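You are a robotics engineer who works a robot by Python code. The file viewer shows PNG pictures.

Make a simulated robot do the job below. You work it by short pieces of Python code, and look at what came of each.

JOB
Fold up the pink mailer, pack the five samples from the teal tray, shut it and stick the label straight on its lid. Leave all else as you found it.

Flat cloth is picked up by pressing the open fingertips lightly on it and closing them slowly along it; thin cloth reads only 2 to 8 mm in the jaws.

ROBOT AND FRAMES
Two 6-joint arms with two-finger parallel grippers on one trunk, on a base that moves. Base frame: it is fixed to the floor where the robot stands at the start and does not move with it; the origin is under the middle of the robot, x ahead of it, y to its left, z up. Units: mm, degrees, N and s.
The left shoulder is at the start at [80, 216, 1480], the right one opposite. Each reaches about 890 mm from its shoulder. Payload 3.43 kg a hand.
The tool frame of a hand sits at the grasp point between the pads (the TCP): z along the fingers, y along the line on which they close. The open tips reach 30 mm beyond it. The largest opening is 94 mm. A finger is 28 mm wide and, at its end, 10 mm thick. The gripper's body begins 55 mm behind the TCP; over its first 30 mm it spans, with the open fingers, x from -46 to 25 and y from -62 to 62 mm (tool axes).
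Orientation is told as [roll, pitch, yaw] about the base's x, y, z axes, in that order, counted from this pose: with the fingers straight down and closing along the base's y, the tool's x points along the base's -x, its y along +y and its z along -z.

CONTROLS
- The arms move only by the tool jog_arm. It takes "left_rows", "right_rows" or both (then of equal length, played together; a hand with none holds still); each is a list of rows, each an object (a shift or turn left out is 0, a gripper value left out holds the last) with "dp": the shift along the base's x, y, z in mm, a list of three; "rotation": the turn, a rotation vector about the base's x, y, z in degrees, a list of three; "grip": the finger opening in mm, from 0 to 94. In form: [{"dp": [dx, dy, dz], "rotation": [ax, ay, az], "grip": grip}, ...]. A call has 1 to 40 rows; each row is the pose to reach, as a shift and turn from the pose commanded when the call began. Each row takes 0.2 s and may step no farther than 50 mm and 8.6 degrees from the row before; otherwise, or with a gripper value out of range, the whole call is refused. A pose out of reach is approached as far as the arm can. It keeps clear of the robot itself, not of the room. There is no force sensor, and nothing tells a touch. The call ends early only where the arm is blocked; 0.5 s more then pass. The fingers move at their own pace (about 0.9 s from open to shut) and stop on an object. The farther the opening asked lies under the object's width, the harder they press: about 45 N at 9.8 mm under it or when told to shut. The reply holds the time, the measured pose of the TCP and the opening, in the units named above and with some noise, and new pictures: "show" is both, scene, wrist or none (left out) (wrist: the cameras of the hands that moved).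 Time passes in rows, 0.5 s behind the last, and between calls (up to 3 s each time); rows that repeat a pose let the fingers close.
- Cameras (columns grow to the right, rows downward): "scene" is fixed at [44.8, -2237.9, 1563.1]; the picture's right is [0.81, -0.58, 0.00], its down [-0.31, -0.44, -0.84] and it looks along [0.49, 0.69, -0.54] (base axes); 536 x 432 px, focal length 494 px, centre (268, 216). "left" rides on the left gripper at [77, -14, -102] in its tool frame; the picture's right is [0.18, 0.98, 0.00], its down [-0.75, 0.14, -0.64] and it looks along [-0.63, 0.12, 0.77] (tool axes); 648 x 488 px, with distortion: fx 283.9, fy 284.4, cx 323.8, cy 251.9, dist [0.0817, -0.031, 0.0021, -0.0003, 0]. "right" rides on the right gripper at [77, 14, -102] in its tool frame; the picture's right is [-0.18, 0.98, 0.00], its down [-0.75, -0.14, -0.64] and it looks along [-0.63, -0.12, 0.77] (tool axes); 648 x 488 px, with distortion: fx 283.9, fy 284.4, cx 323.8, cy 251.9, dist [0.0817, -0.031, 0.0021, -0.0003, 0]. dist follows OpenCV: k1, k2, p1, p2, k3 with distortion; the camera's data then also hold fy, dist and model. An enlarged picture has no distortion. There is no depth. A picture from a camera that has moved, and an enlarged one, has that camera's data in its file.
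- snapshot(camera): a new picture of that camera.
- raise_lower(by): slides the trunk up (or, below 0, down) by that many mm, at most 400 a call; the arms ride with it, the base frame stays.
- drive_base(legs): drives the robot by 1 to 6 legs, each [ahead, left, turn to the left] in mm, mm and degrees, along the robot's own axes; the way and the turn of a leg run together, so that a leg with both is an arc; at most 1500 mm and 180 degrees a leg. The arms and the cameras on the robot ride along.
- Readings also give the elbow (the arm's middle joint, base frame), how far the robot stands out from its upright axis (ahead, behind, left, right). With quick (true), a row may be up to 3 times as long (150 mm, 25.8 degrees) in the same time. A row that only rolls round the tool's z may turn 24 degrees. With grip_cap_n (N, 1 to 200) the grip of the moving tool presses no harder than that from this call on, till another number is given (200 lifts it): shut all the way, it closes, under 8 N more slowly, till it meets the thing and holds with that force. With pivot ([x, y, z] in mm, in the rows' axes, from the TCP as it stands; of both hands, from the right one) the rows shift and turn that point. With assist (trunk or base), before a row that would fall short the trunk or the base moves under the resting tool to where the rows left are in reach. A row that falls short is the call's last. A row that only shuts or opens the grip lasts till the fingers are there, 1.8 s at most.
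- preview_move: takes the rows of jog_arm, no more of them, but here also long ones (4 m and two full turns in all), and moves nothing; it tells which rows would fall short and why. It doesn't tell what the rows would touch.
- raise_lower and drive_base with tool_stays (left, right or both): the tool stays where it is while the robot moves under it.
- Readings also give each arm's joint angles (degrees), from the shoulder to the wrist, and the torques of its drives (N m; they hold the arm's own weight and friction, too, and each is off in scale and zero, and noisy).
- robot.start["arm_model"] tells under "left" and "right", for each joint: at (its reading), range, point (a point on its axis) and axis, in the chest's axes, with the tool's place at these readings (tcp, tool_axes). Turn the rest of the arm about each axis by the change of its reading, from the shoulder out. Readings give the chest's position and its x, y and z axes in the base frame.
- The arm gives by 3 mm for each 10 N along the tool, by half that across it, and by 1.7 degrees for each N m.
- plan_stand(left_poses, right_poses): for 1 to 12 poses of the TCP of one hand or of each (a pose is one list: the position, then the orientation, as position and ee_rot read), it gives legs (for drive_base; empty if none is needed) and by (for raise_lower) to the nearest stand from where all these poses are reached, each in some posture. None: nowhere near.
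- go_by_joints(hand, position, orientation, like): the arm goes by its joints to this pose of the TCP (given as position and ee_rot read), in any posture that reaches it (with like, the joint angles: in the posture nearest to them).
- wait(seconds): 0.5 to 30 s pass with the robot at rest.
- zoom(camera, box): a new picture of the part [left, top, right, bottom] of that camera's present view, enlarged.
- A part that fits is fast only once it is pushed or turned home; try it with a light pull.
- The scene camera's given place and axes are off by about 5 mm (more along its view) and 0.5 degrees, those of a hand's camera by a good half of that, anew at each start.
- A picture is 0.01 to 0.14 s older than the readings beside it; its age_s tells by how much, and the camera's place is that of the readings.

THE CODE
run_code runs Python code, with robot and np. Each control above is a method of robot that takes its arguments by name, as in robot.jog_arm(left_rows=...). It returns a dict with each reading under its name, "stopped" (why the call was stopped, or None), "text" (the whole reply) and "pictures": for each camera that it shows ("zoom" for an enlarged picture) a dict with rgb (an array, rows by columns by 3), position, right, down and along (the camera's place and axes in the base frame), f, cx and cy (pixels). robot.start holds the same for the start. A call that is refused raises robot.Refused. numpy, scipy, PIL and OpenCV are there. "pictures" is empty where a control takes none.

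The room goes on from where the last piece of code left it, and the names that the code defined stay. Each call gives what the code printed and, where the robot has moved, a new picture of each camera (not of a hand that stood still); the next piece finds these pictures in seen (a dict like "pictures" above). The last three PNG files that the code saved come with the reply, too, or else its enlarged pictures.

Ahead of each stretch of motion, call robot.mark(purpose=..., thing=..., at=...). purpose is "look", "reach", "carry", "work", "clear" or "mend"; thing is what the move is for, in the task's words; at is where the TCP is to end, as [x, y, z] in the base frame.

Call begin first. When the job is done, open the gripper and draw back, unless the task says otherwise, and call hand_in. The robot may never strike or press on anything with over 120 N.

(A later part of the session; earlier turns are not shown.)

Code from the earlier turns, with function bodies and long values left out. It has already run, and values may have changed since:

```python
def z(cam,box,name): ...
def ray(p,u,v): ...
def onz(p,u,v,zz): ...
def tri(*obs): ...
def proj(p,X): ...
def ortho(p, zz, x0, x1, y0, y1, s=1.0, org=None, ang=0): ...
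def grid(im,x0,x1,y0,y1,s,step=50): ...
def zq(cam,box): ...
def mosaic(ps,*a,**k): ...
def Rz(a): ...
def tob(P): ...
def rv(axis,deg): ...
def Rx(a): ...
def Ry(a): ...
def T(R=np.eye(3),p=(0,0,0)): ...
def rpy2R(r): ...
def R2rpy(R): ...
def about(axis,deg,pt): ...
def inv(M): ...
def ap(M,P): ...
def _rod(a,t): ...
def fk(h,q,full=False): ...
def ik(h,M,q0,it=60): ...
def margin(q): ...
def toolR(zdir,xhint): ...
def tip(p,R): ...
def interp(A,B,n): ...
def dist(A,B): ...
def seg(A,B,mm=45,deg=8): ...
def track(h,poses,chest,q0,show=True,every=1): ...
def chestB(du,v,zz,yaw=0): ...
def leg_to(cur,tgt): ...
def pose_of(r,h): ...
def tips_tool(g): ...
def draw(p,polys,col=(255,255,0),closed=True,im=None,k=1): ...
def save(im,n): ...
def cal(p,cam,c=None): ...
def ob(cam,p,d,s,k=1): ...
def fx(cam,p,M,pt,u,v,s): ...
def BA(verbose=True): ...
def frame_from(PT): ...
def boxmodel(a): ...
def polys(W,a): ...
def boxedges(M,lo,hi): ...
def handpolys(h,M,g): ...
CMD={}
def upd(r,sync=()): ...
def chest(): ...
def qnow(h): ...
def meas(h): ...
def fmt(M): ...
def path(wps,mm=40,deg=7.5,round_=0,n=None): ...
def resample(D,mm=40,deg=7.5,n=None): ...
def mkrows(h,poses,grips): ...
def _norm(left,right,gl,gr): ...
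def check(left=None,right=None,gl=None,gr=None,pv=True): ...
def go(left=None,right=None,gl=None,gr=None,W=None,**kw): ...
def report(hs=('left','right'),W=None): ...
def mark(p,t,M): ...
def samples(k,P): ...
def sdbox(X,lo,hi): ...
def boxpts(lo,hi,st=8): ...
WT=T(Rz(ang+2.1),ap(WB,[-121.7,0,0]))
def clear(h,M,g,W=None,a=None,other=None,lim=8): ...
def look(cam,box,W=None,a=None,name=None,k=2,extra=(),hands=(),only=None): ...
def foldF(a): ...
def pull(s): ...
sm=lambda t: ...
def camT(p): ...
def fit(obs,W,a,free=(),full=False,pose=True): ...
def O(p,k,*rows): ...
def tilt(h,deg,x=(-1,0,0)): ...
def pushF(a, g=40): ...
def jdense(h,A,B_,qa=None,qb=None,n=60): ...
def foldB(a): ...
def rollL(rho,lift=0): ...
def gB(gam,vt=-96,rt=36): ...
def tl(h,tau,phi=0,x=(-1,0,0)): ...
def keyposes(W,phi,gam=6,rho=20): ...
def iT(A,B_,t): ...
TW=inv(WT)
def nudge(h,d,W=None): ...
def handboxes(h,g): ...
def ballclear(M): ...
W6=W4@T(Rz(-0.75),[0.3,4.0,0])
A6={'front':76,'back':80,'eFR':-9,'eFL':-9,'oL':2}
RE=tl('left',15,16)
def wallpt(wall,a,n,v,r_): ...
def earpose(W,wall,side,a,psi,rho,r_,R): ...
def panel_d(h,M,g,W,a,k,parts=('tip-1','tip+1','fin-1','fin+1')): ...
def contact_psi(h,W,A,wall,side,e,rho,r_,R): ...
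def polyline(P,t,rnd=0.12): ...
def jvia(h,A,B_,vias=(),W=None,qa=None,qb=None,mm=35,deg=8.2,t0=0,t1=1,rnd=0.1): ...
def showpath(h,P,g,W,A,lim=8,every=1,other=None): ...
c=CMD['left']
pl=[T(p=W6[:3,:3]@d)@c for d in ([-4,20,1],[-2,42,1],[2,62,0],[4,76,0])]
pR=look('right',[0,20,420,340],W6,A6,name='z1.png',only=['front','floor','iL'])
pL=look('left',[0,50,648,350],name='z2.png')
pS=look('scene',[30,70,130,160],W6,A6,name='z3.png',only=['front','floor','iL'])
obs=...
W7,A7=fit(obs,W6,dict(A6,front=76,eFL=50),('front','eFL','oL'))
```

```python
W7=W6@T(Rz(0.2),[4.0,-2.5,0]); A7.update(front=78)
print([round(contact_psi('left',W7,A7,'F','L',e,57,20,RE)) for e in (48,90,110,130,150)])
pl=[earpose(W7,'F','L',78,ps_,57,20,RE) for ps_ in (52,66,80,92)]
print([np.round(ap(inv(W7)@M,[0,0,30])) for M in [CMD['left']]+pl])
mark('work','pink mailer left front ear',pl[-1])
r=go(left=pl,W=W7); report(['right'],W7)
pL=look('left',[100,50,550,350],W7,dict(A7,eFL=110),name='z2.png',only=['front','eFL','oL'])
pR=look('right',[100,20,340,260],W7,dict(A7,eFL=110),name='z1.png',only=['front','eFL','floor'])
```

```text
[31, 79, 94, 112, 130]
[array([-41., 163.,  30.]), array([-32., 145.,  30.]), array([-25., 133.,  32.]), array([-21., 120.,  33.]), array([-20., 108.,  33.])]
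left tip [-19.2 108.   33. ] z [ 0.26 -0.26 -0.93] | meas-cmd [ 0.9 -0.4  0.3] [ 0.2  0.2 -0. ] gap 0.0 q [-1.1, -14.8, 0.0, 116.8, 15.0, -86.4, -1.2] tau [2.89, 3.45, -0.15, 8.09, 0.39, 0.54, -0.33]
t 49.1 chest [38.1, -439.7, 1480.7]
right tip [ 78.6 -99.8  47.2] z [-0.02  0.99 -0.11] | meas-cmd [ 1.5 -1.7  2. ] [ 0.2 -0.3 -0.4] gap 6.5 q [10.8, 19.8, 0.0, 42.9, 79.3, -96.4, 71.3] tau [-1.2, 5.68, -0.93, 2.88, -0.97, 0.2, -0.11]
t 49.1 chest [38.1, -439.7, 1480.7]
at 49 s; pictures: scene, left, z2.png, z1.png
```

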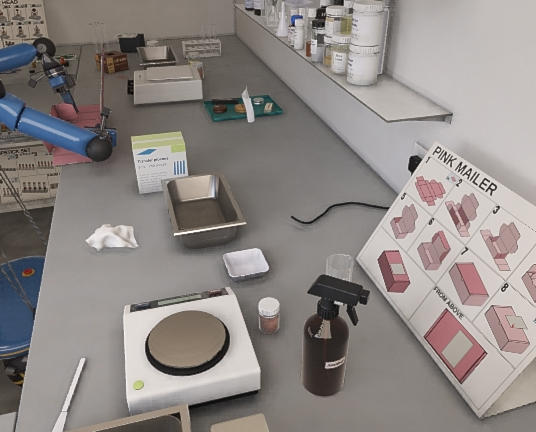

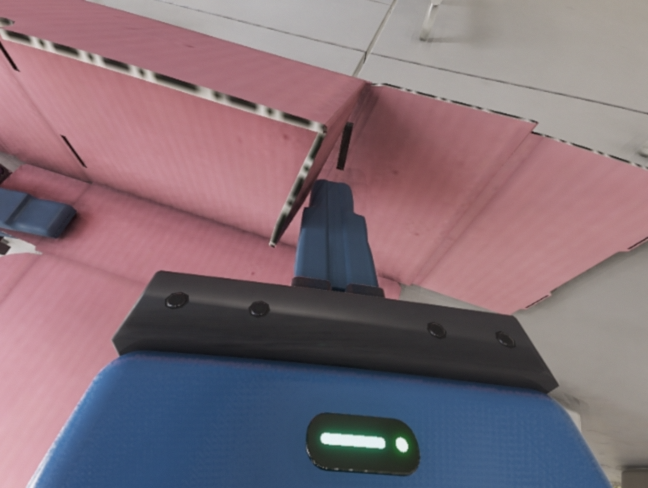

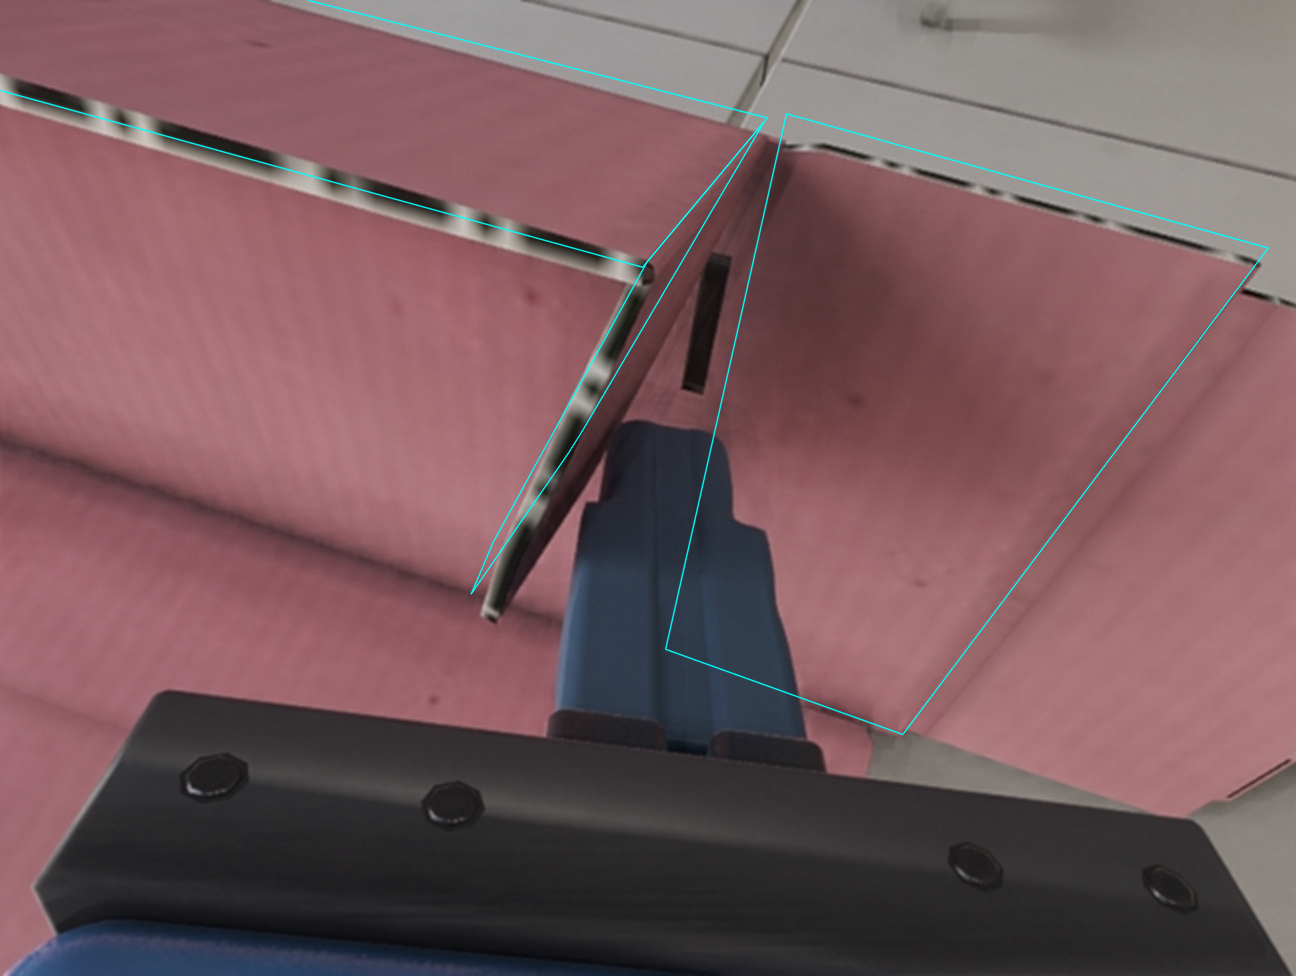

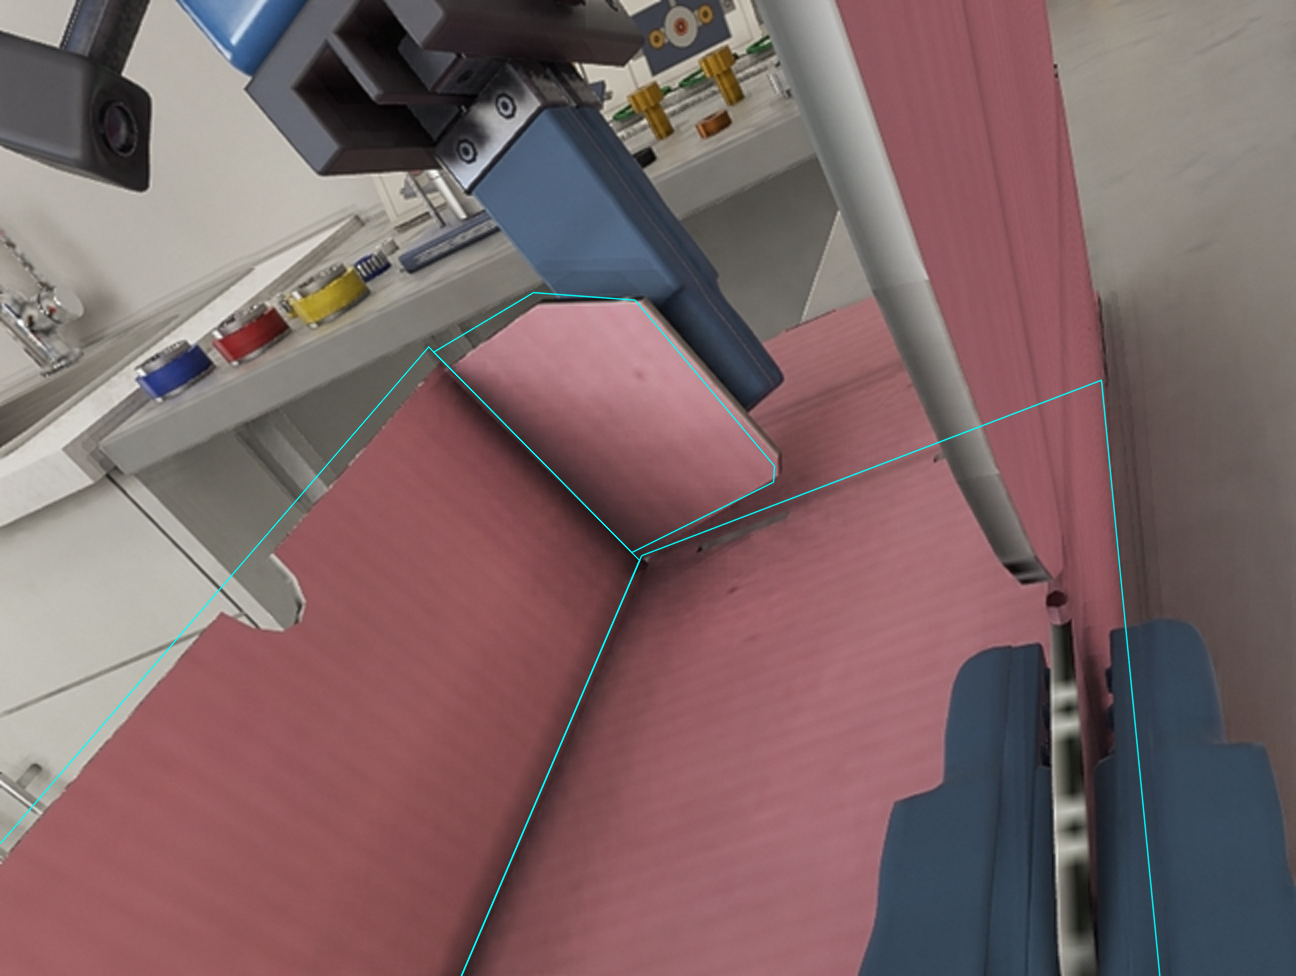

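```python
W7=W7@T(p=[2.5,0,0]); A7['front']=77
pl=[earpose(W7,'F','L',77,ps_,55,20,RE) for ps_ in (104,116,126,131)]
r=go(left=pl,W=W7); report(['right'],W7)
pL=look('left',[100,0,550,340],W7,dict(A7,eFL=150),name='z2.png',only=['front','eFL','oL'])
```

```text
left tip [-34.5  73.6  31.2] z [ 0.26 -0.26 -0.93] | meas-cmd [ 1.1 -0.7  1.1] [ 0.2  0.1 -0. ] gap 0.0 q [-8.7, -16.5, 0.0, 117.8, 12.9, -83.9, 5.8] tau [1.77, 2.19, 0.7, 7.98, 0.34, 0.34, -0.33]
t 50.3 chest [38.3, -439.7, 1480.7]
right tip [ 74.9 -99.2  48.4] z [-0.02  0.99 -0.12] | meas-cmd [ 0.4 -1.1  3.3] [-0.  -0.2 -0.4] gap 6.5 q [10.6, 19.6, 0.0, 43.3, 79.2, -96.3, 71.6] tau [-0.72, 6.7, -0.67, 3.01, -0.6, 0.16, -0.11]
t 50.3 chest [38.3, -439.7, 1480.7]
at 50 s; pictures: scene, left, z2.png
```

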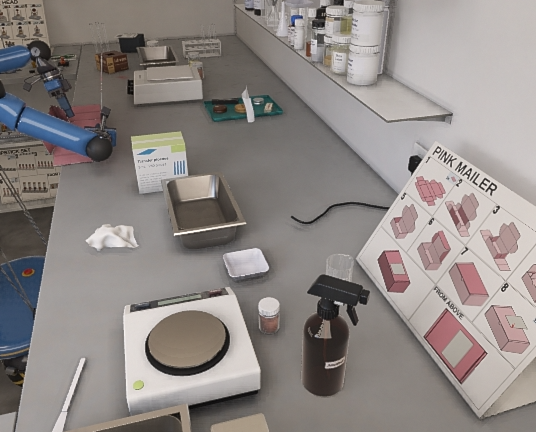

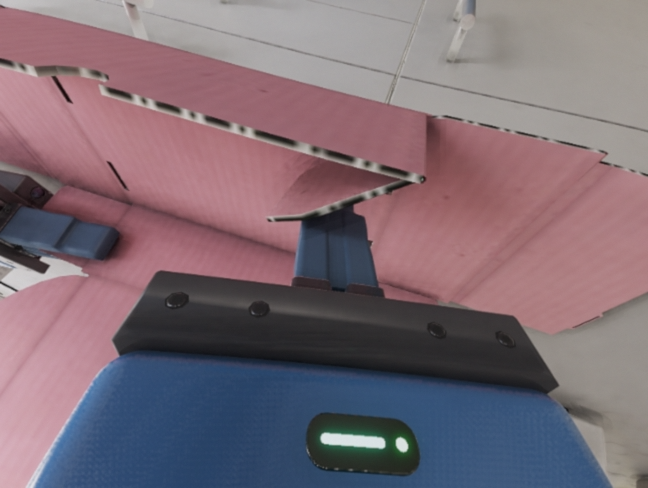

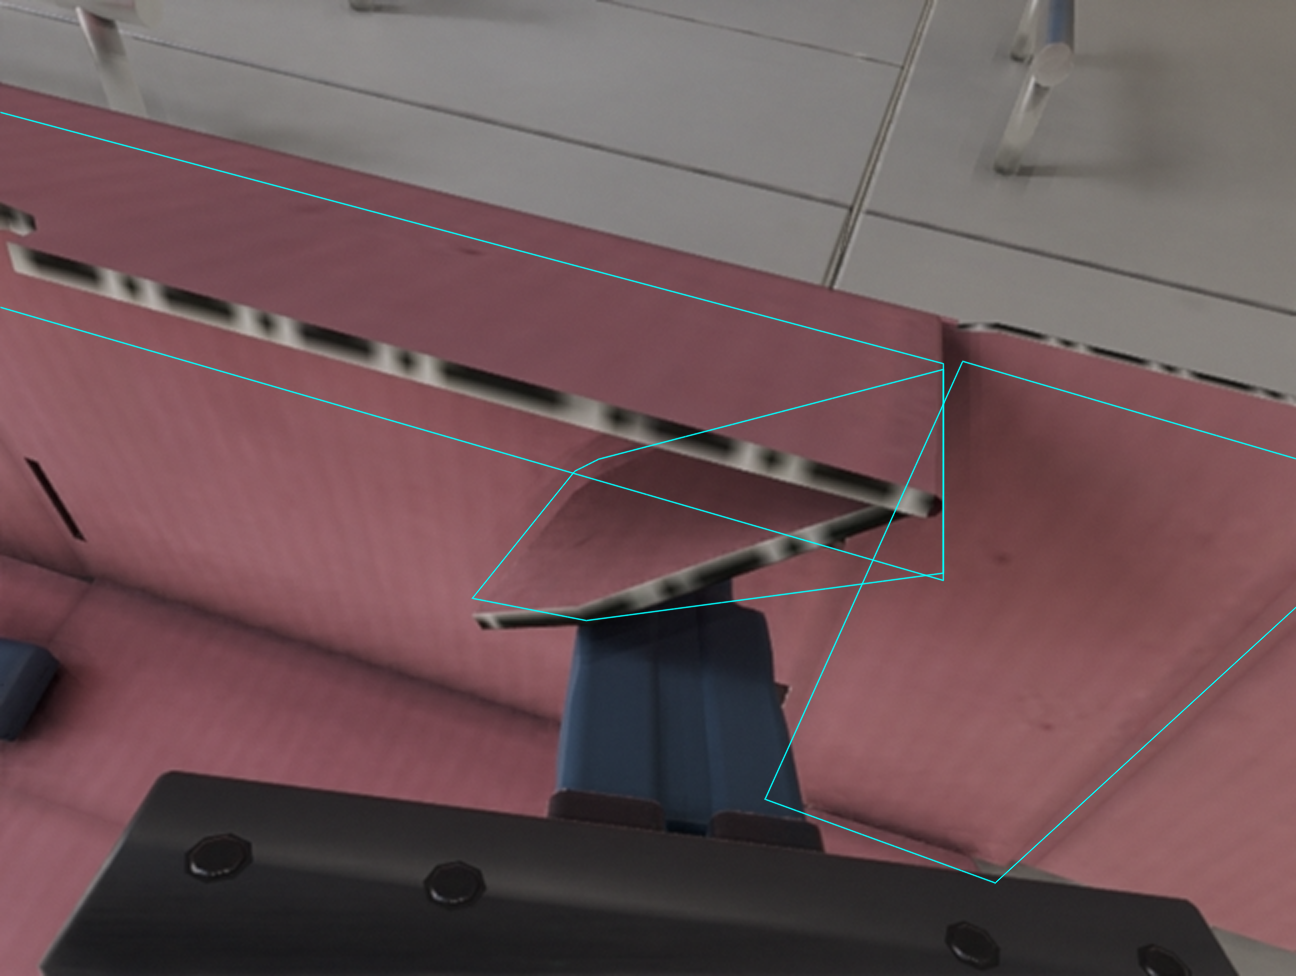

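```python
obs=O(pL,2,(934,505,'front',(-142.5,110.3,1.35)),(10,258,'front',(-142.5,10,1.35)),(580,617,'eFL',(-138,153,1.35)),(477,621,'eFL',(-125,177,1.35)),(30,460,'floor',(23,-106.3)),(80,538,'floor',(52.5,-106.3)),(945,318,'floor',(-72.5,111.5,1.35)),(975,858,'oL',(72.7,184)))
W8,A8=fit(obs,W7,dict(A7,eFL=143),('front','eFL'))
```

```text
shift [-3.89 -3.7   0.37 -0.   -0.   -0.  ] {'front': np.float64(75.1), 'eFL': np.float64(141.5)} res mm [1.  1.3 0.3 0.3 1.9 2.4 1.9 7.8]
at 50 s; pictures: none, as the robot has not moved
```

```python
def RX(h,beta,phi,yaw=0):
    s=1 if h=='right' else -1; b=np.radians(beta)
    return Rz(-s*yaw)@Ry(-phi)@toolR([0,s*np.cos(b),-np.sin(b)],[0,s*np.sin(b),np.cos(b)])
print('box in bench',(TW@W8)[:3,3], np.degrees(np.arctan2((TW@W8)[1,0],(TW@W8)[0,0])))
W9=WT@T(p=[28,20,0]); A9={'front':75,'back':80,'eFL':70,'eFR':-9,'oL':2}
RB=RX('left',42,10,6)
tests={'earB start':earpose(W9,'B','L',80,-32,56,24,RB),'earB end':earpose(W9,'B','L',80,135,52,22,RB),'lift':W9@tip([-56,238,-42],RX('left',40,12,6)),'top':W9@tip([-45,100,100],RX('left',40,15)),'nest':W9@tip([-38,45,22],RX('left',42,15)),'vert':W9@tip([-38,92,6],RX('left',98,12))}
q=qnow('left');M0=CMD['left']
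for k,M in tests.items():
    o=track('left',seg(M0,M),chest(),q,False);q=o[-1][0];M0=M;print(k,np.round(q),'m',round(margin(q)),round(min(margin(a) for a,e in o)))
Rs=W9@inv(W8)@CMD['right']
check(right=path([CMD['right'],Rs]),pv=False); print(ballclear(Rs))
print([round(contact_psi('left',W9,A9,'B','L',e,54,24,RB)) for e in (0,30,60,90,120,150)])
for ps_ in (-32,0,30,60,90,120,135): print(ps_,{k:v for k,v in clear('left',earpose(W9,'B','L',80,ps_,54,24,RB),0,W9,A9,lim=15).items() if 'eBL' not in k})
```

```text
box in bench [42.84 62.76  0.  ] -0.1788440360179656
earB start [ 15.   8.  79.  49. -89.  74.] m 26 21
earB end [  4.  -5.  96.  48. -83.  84.] m 32 27
lift [  41.   -7.   83.   45. -100.   47.] m 15 15
top [ 14. -17. 117.  52. -98.  78.] m 17 14
nest [ -0. -17. 104.  49. -79.  76.] m 36 23
vert [-34. -11. 110. -13. -93. 123.] m 22 22
right 2 rows; margin 13 maxstep [3. 0. 1. 2. 3. 1.] err 0.0 end [  17.   19.   43.   76. -102.   70.]
{'bench': 26.2, 'hotplate': 568.8, 'pipettes': 69.7}
[-37, 8, 44, 78, 109, 139]
-32 {'cam/dL': 8.1, 'tip-1/bench': 9.8, 'tip+1/bench': 8.0}
0 {'tip-1/oL': 10.6, 'tip+1/oL': 8.2, 'tip+1/sL': 13.0, 'tip-1/bench': 14.7, 'tip+1/bench': 13.0}
30 {'tip+1/oL': 13.4}
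60 {}
90 {}
120 {'rail/eFL': 10.3, 'rail/dL': 14.6}
135 {'rail/eFL': 0.5, 'rail/dL': 4.7}
at 50 s; pictures: none, as the robot has not moved
```

```python
rel=[earpose(W7,'F','L',77,ps_,r_,20,RE) for ps_,r_ in ((112,56),(90,60),(68,68))]
EB=earpose(W9,'B','L',80,-42,58,30,RB)
pl=rel+jvia('left',rel[-1],EB,[(25,215,45),(75,222,45),(112,205,40)],W9,mm=30,t1=0.8)
n=len(pl); Rc=CMD['right']; Rs=W9@inv(W8)@Rc
pr=[T(p=[0,0,3.5*min(sm((i-2)/2),sm((12-i)/2))])@iT(Rc,Rs,sm((i-3)/7)) for i in range(n)]
check(left=pl,right=pr)
for i,M in enumerate(pl):
    c=clear('left',M,0,iT(W8,W9,sm((i-3)/7)),A9,lim=12)
    if c: print(i,c)
```

```text
left 19 rows; margin 17 maxstep [5. 2. 3. 3. 4. 6.] err 0.0 end [ 14.   9.  78.  49. -88.  75.]
right 19 rows; margin 13 maxstep [1. 1. 2. 1. 1. 1.] err 0.0 end [  17.   19.   43.   76. -102.   70.]
every row is in reach
0 {'fin+1/eFL': 1.3}
1 {'tip-1/eFL': 7.3, 'fin-1/eFL': 1.0, 'tip+1/eFL': -1.6, 'fin+1/eFL': -8.8}
2 {'tip-1/eFL': -3.4, 'fin-1/eFL': -3.6, 'tip+1/eFL': 5.2, 'fin+1/eFL': 10.9}
3 {'tip-1/eFL': 2.6, 'fin-1/eFL': 3.5}
18 {'fin+1/eBL': 8.0, 'cam/dL': 4.3}
at 50 s; pictures: scene
```

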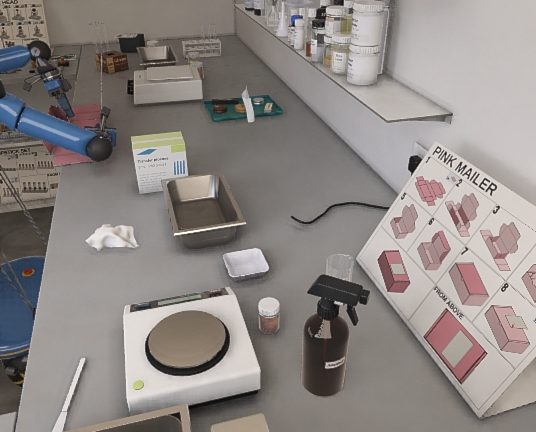

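```python
mark('reach','pink mailer left back ear',EB)
r=go(left=pl,right=pr,W=W9)
pR=look('right',[0,20,420,340],W9,A9,name='z1.png',only=['front','floor','iL','eFL'])
pL=look('left',[0,0,648,350],W9,A9,name='z2.png')
pS=look('scene',[30,70,130,170],W9,A9,name='z3.png',only=['front','floor','iL','eFL','iR'])
```

```text
left tip [117.  159.2  28.3] z [ 0.2  -0.72 -0.66] | meas-cmd [1.9 5.8 4.2] [ 0.1 -0.4  0.1] gap 0.0 q [15.0, 9.5, 0.0, 78.8, 48.7, -89.3, 74.6] tau [-6.22, 3.26, 0.48, 2.37, 1.88, -1.06, -0.25]
right tip [ 77.1 -98.9  48.2] z [-0.01  0.99 -0.11] | meas-cmd [-0.8 -4.1  2.8] [ 0.5  0.4 -0.6] gap 6.5 q [17.3, 18.7, 0.0, 44.1, 76.5, -102.4, 70.8] tau [-5.05, 7.46, -0.87, 4.41, 0.34, 0.56, -0.13]
t 54.5 chest [37.1, -437.5, 1480.4]
at 55 s; pictures: scene, right, left, z1.png, z2.png, z3.png
```

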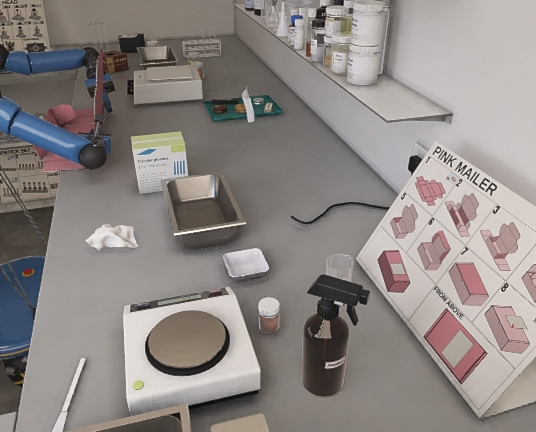

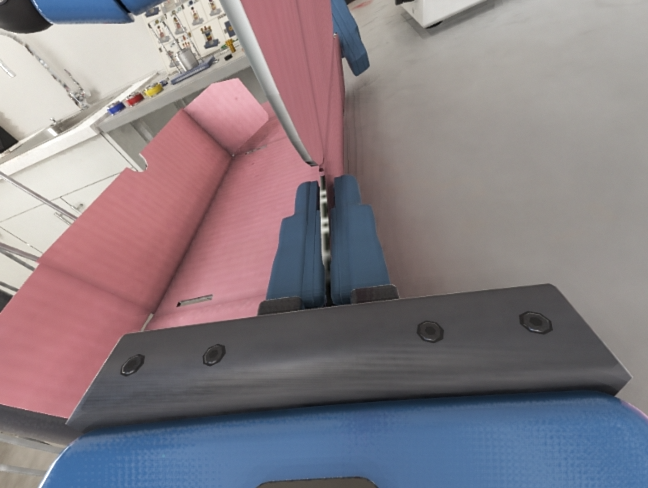

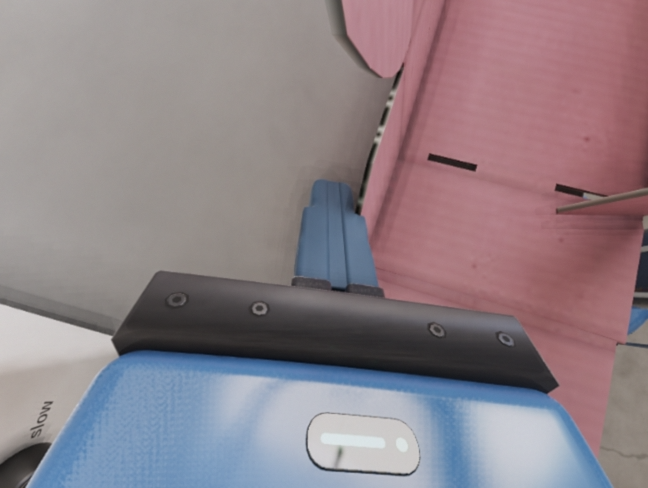

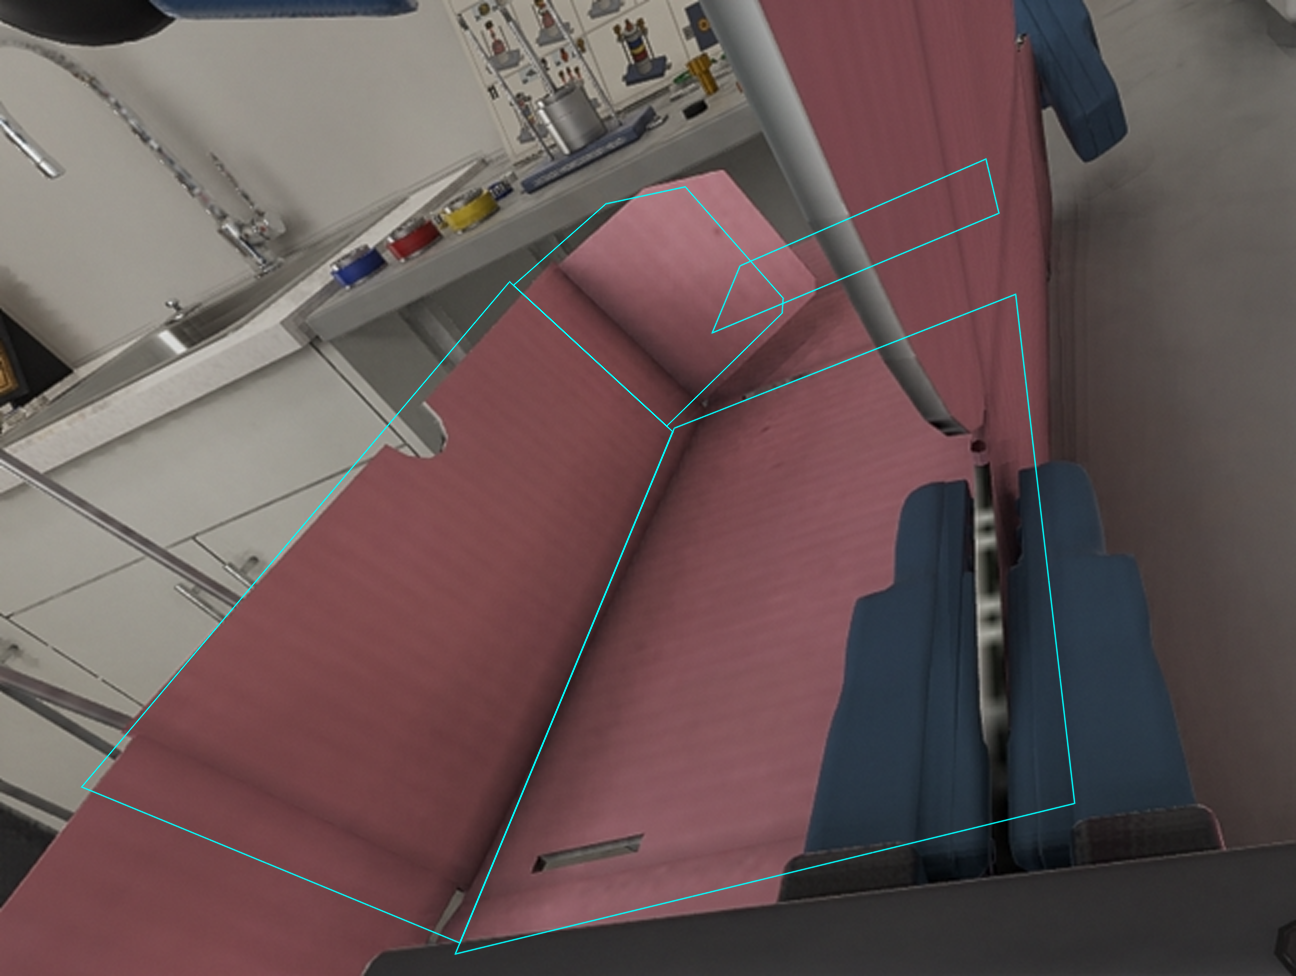

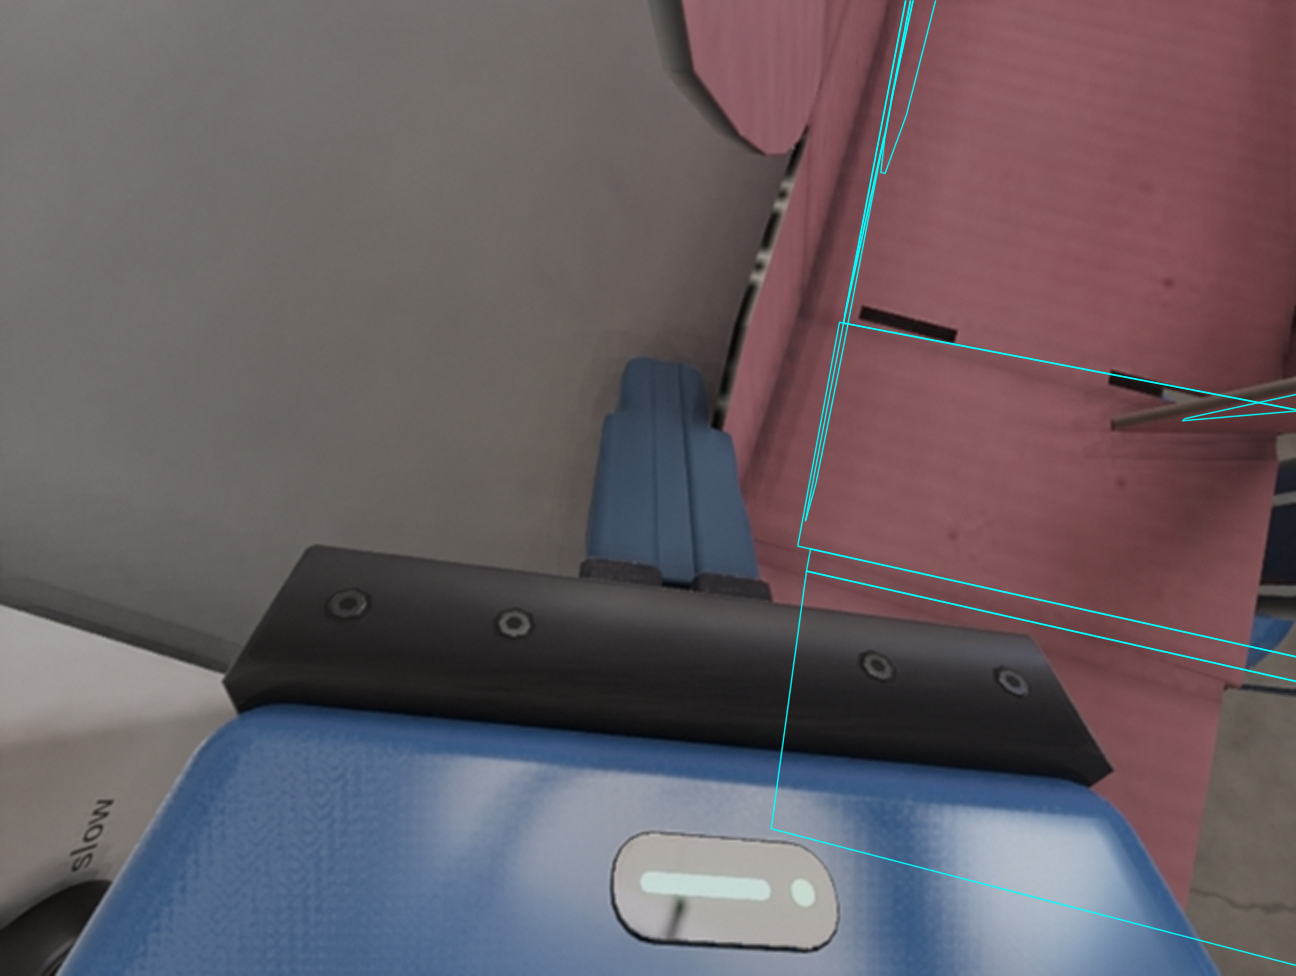

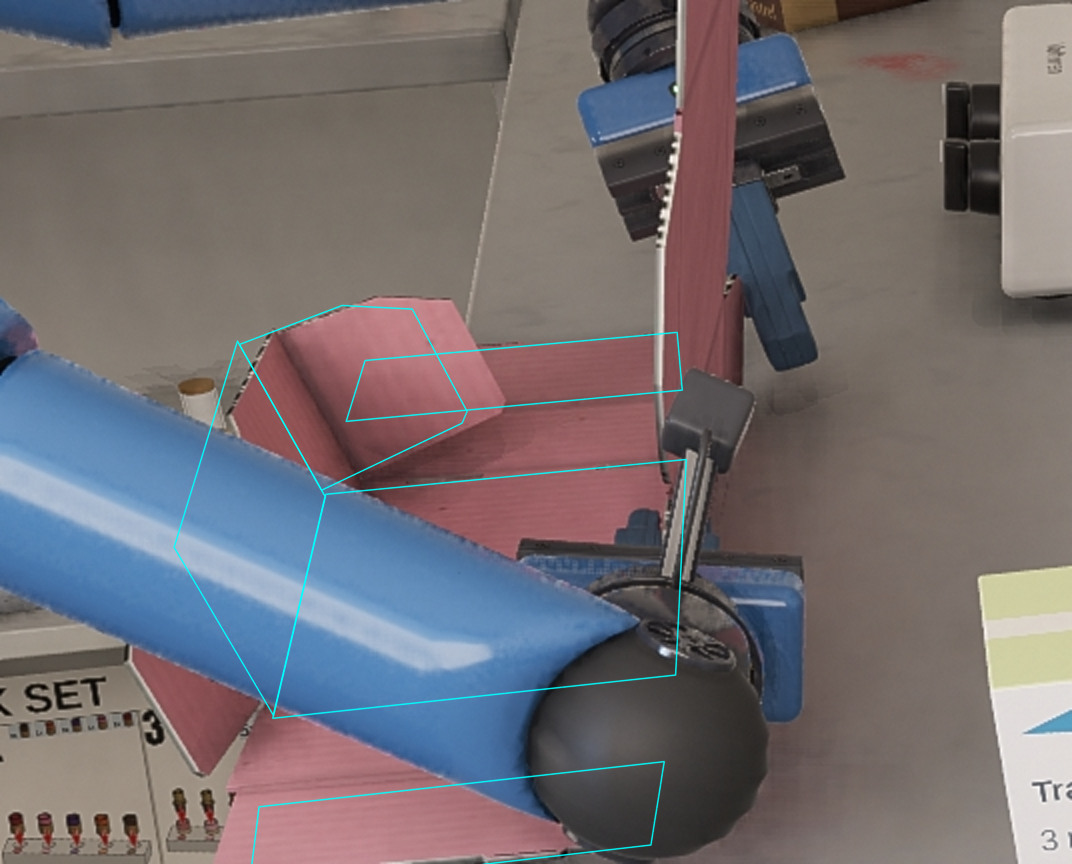

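```python
obs=O(pL,2,(861,313,'floor',(52.5,106.3)),(956,337,'floor',(23,106.3)),(1110,376,'floor',(-23,106.3)),(1114,425,'eFL',(-78,177,1.35)),(1243,684,'oL',(-72.7,184)))+\
 O(pR,2,(535,864,'floor',(-52.5,-106.3)),(642,842,'floor',(-23,-106.3)),(553,263,'front',(-142.5,110.3,1.35)),(643,187,'eFL',(-138,153,1.35)),(724,170,'eFL',(-125,177,1.35)),(816,289,'eFL',(-78,177,1.35)),(388,446,'front',(-142.5,-10,1.35)))+\
 O(pS,2,(375,297,'eFL',(-138,153,1.35)),(452,299,'eFL',(-125,177,1.35)),(505,405,'eFL',(-78,177,1.35)),(274,331,'front',(-142.5,110.3,1.35)))
W10,A10=fit(obs,W9,A9,('front','eFL'))
c=CMD['left']; pl=[T(p=W9[:3,:3]@d)@c for d in ([4,18,8],[18,24,6])]
mark('mend','pink mailer left back ear',pl[-1])
r=go(left=pl,W=W9); report(['right'],W9)
pL=look('left',[250,0,648,350],W10,A10,name='z2.png')
```

```text
shift [ 6.15  5.52 -4.42  0.   -0.   -0.  ] {'front': np.float64(73.7), 'eFL': np.float64(72.0)} res mm [2.1 2.1 2.4 3.3 6.1 1.8 2.  3.5 4.1 4.  6.8 1.9 2.9 0.1 2.4 1.3]
left tip [133.1 175.8  28.4] z [ 0.19 -0.73 -0.66] | meas-cmd [ 0.2 -1.7 -1.7] [ 0.1 -0.1 -0.1] gap 0.0 q [16.7, 13.0, 0.0, 74.4, 48.7, -90.3, 72.7] tau [1.94, 9.63, -0.03, 8.06, 0.58, 0.1, -0.17]
t 55.4 chest [38.5, -438.3, 1479.4]
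right tip [ 78.4 -93.8  47.1] z [-0.01  0.99 -0.11] | meas-cmd [0.6 1.1 1.8] [ 0.2  0.2 -0.4] gap 6.5 q [16.7, 18.4, 0.0, 44.9, 76.5, -102.0, 71.4] tau [-0.45, 7.39, -0.81, 4.33, -0.48, 0.73, -0.16]
t 55.4 chest [38.5, -438.3, 1479.4]
at 55 s; pictures: scene, right, left, z2.png
```

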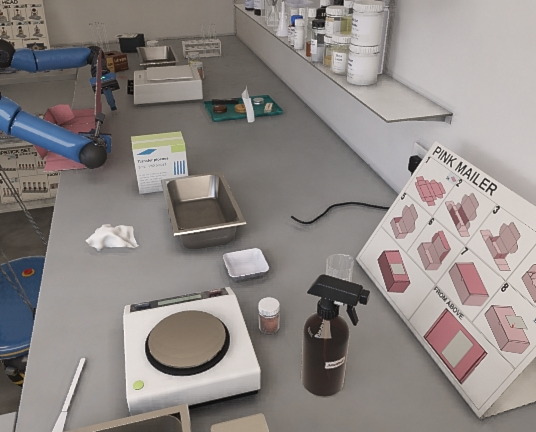

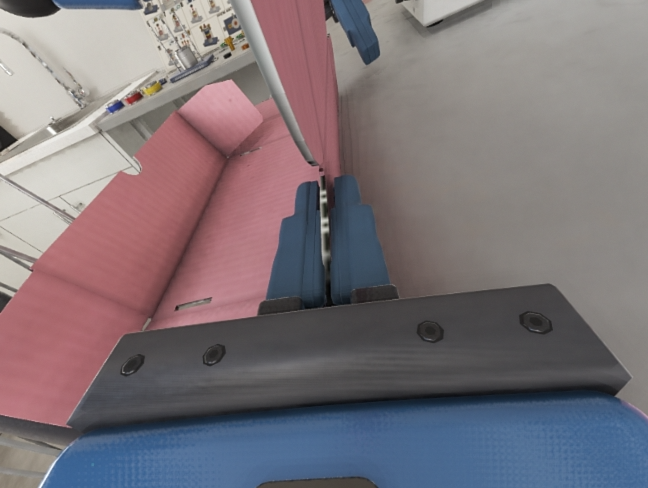

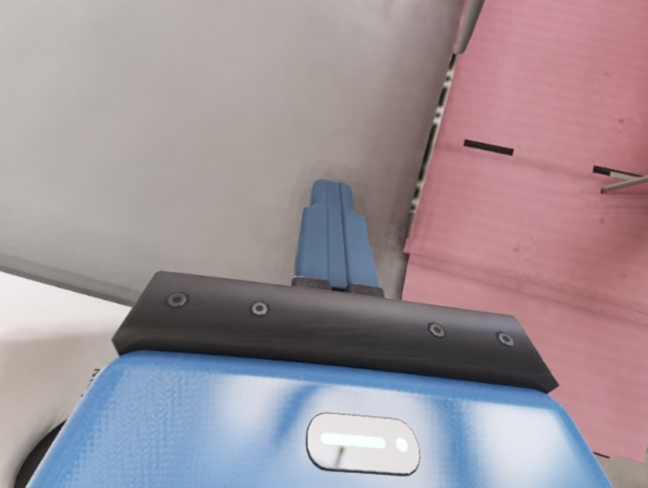

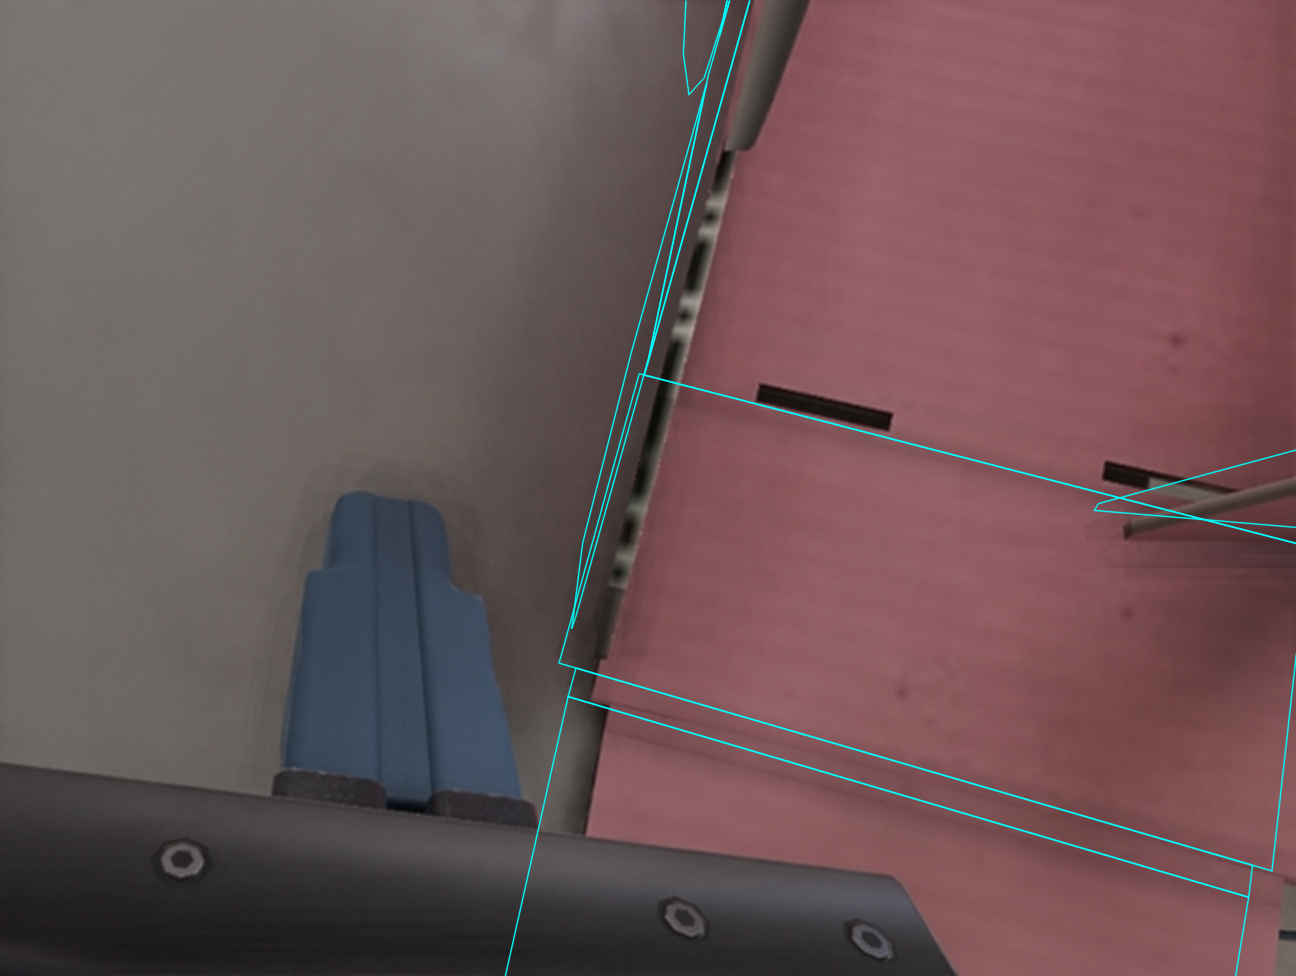

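```python
obs=O(pL,2,(758,393,'floor',(52.5,106.3)),(891,421,'floor',(23,106.3)),(1104,470,'floor',(-23,106.3)),(594,698,'oL',(72.7,184)),(1128,533,'eFL',(-78,177,1.35)),(617,587,'eBL',(125,177,1.35)),(603,658,'eBL',(78,177,1.35)))
W10,A10=fit(obs,W9,dict(A9,eFL=72,oL=0),('eBL',))
p1=look('left',[385,190,455,270],name='z1.png')
p2=look('right',[315,20,375,120],name='z2.png')
p3=look('scene',[70,100,115,135],W10,A10,name='z3.png',only=['oL','iL'])
```

```text
shift [ 3.42  8.75 -2.68  0.    0.    0.  ] {'eBL': np.float64(-0.9)} res mm [0.4 0.5 1.  0.7 1.5 0.6 1.1]
at 55 s; pictures: z1.png, z2.png, z3.png
```

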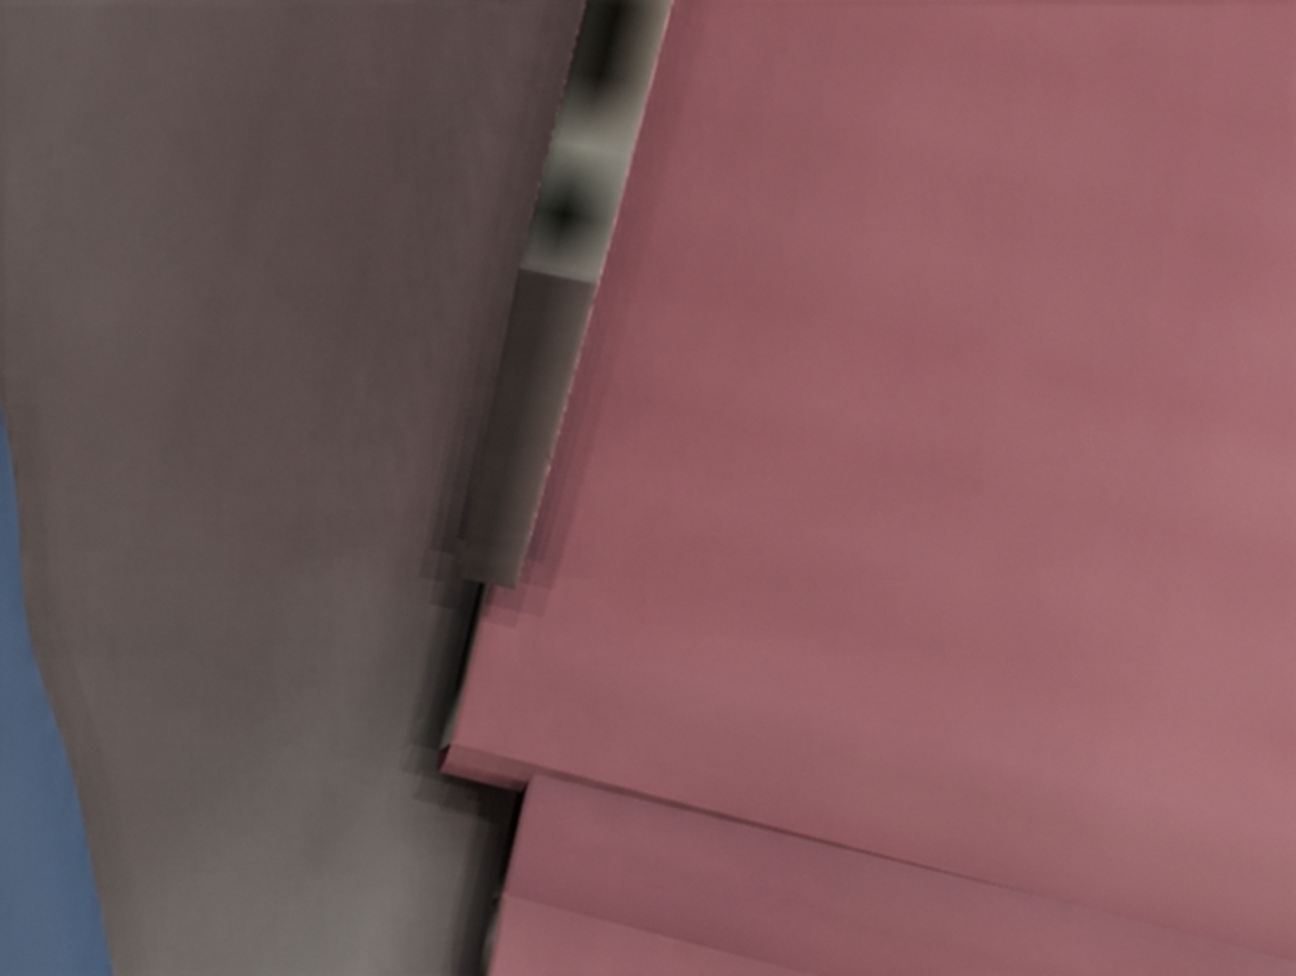

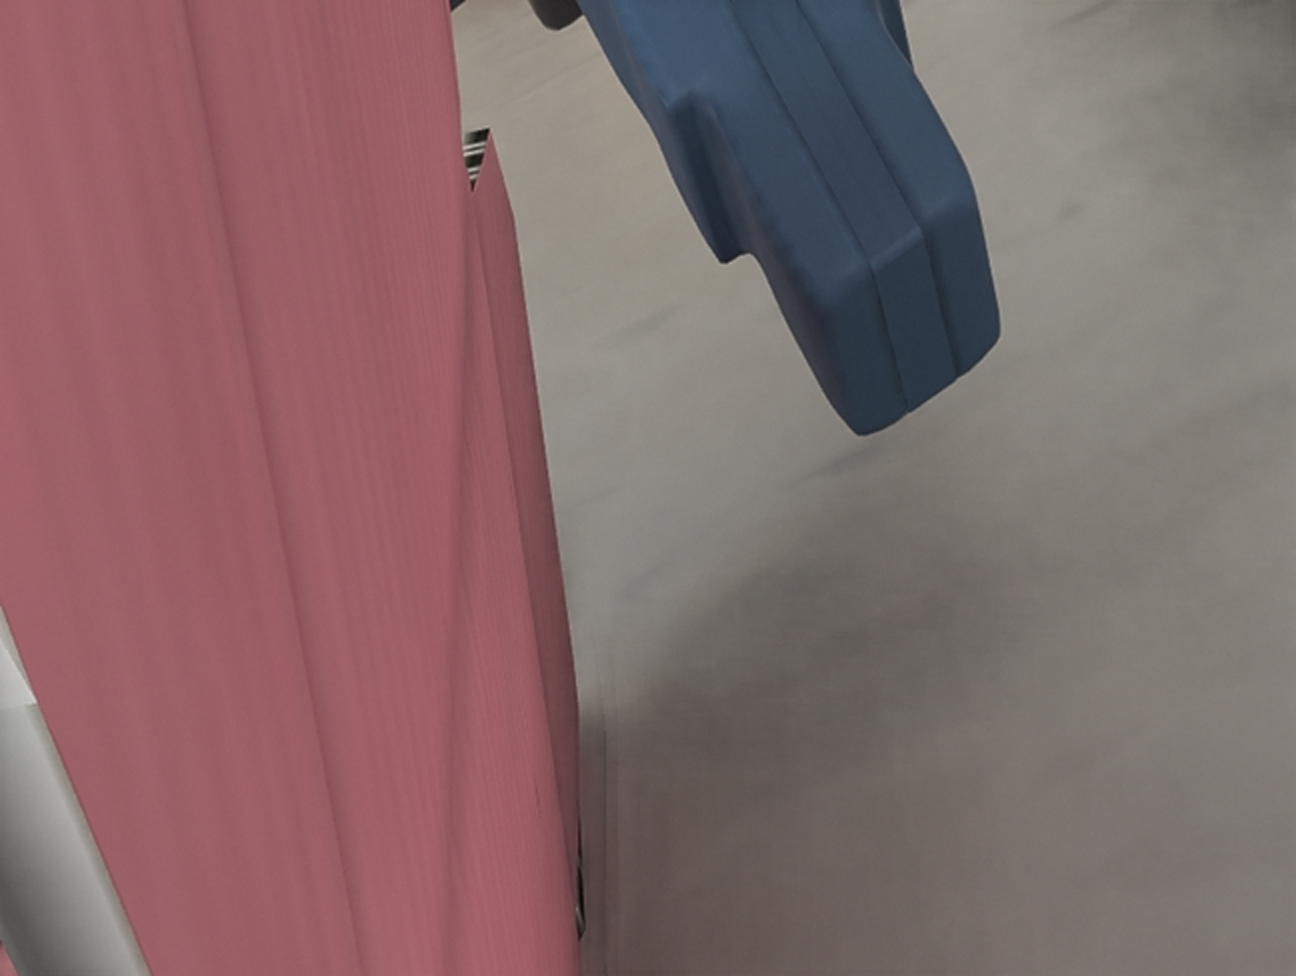

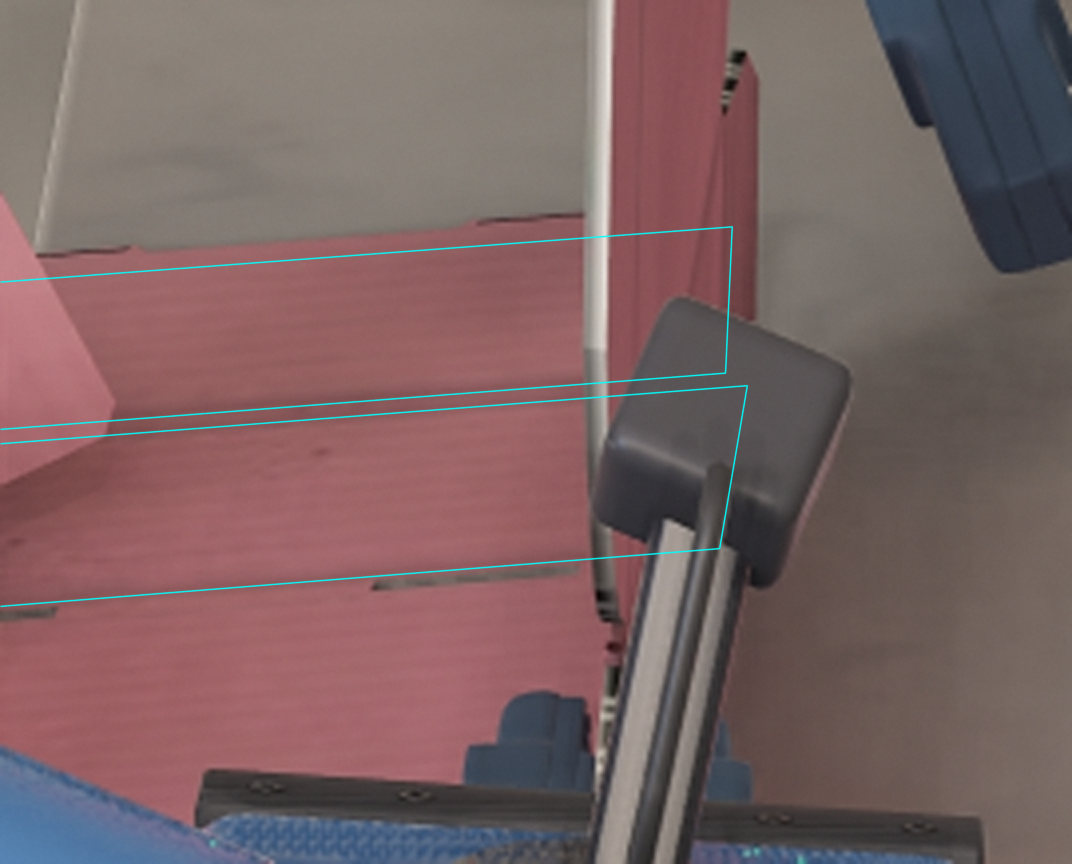

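```python
RB=RX('left',42,4,4)
print([round(contact_psi('left',W10,A10,'B','L',e,55,26,RB)) for e in (0,30,60,90,120,150)])
pl=[earpose(W10,'B','L',80,ps_,r_,z_,RB) for ps_,r_,z_ in ((-44,66,33),(-38,57,31),(-24,55,29),(-6,55,27),(14,56,26),(34,57,25),(52,58,24))]
showpath('left',pl[:2],0,W10,dict(A10,eBL=0),lim=14)
check(left=pl,pv=False)
mark('work','pink mailer left back ear',pl[-1])
r=go(left=pl,W=W10); report(['right'],W10)
pL=look('left',[150,0,600,340],W10,dict(A10,eBL=66),name='z2.png',only=['back','eBL','oL','eFL'])
```

```text
[-29, 13, 45, 78, 107, 138]
0 [122. 158.  26.] {'cam/dL': 8.5, 'rail/hotplate': -0.8, 'wrist/hotplate': 7.5}
1 [111. 155.  26.] {'fin+1/eBL': 9.2, 'cam/dL': 6.8, 'rail/hotplate': 1.2}
left 7 rows; margin 15 maxstep [3. 5. 7. 1. 4. 2.] err 0.0 end [  17.    2.   89.   48. -100.   77.]
left tip [ 31.3 145.9  33.4] z [ 0.1  -0.74 -0.67] | meas-cmd [ 0.5 -0.1  0.5] [-0.1 -0.4 -0.1] gap 0.0 q [16.6, 2.3, 0.0, 88.8, 47.7, -99.9, 76.8] tau [1.41, 6.89, 0.54, 7.28, 0.69, 0.04, -0.23]
t 57.3 chest [37.4, -439.7, 1479.1]
right tip [ 77.7 -99.6  48.3] z [-0.06  0.99 -0.11] | meas-cmd [-1.4  0.5  3. ] [ 0.2  0.2 -0.2] gap 6.5 q [16.6, 18.5, 0.0, 44.8, 76.4, -101.9, 71.4] tau [1.04, 8.23, -0.86, 4.17, -0.66, 1.0, -0.21]
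t 57.3 chest [37.4, -439.7, 1479.1]
at 57 s; pictures: scene, left, z2.png
```

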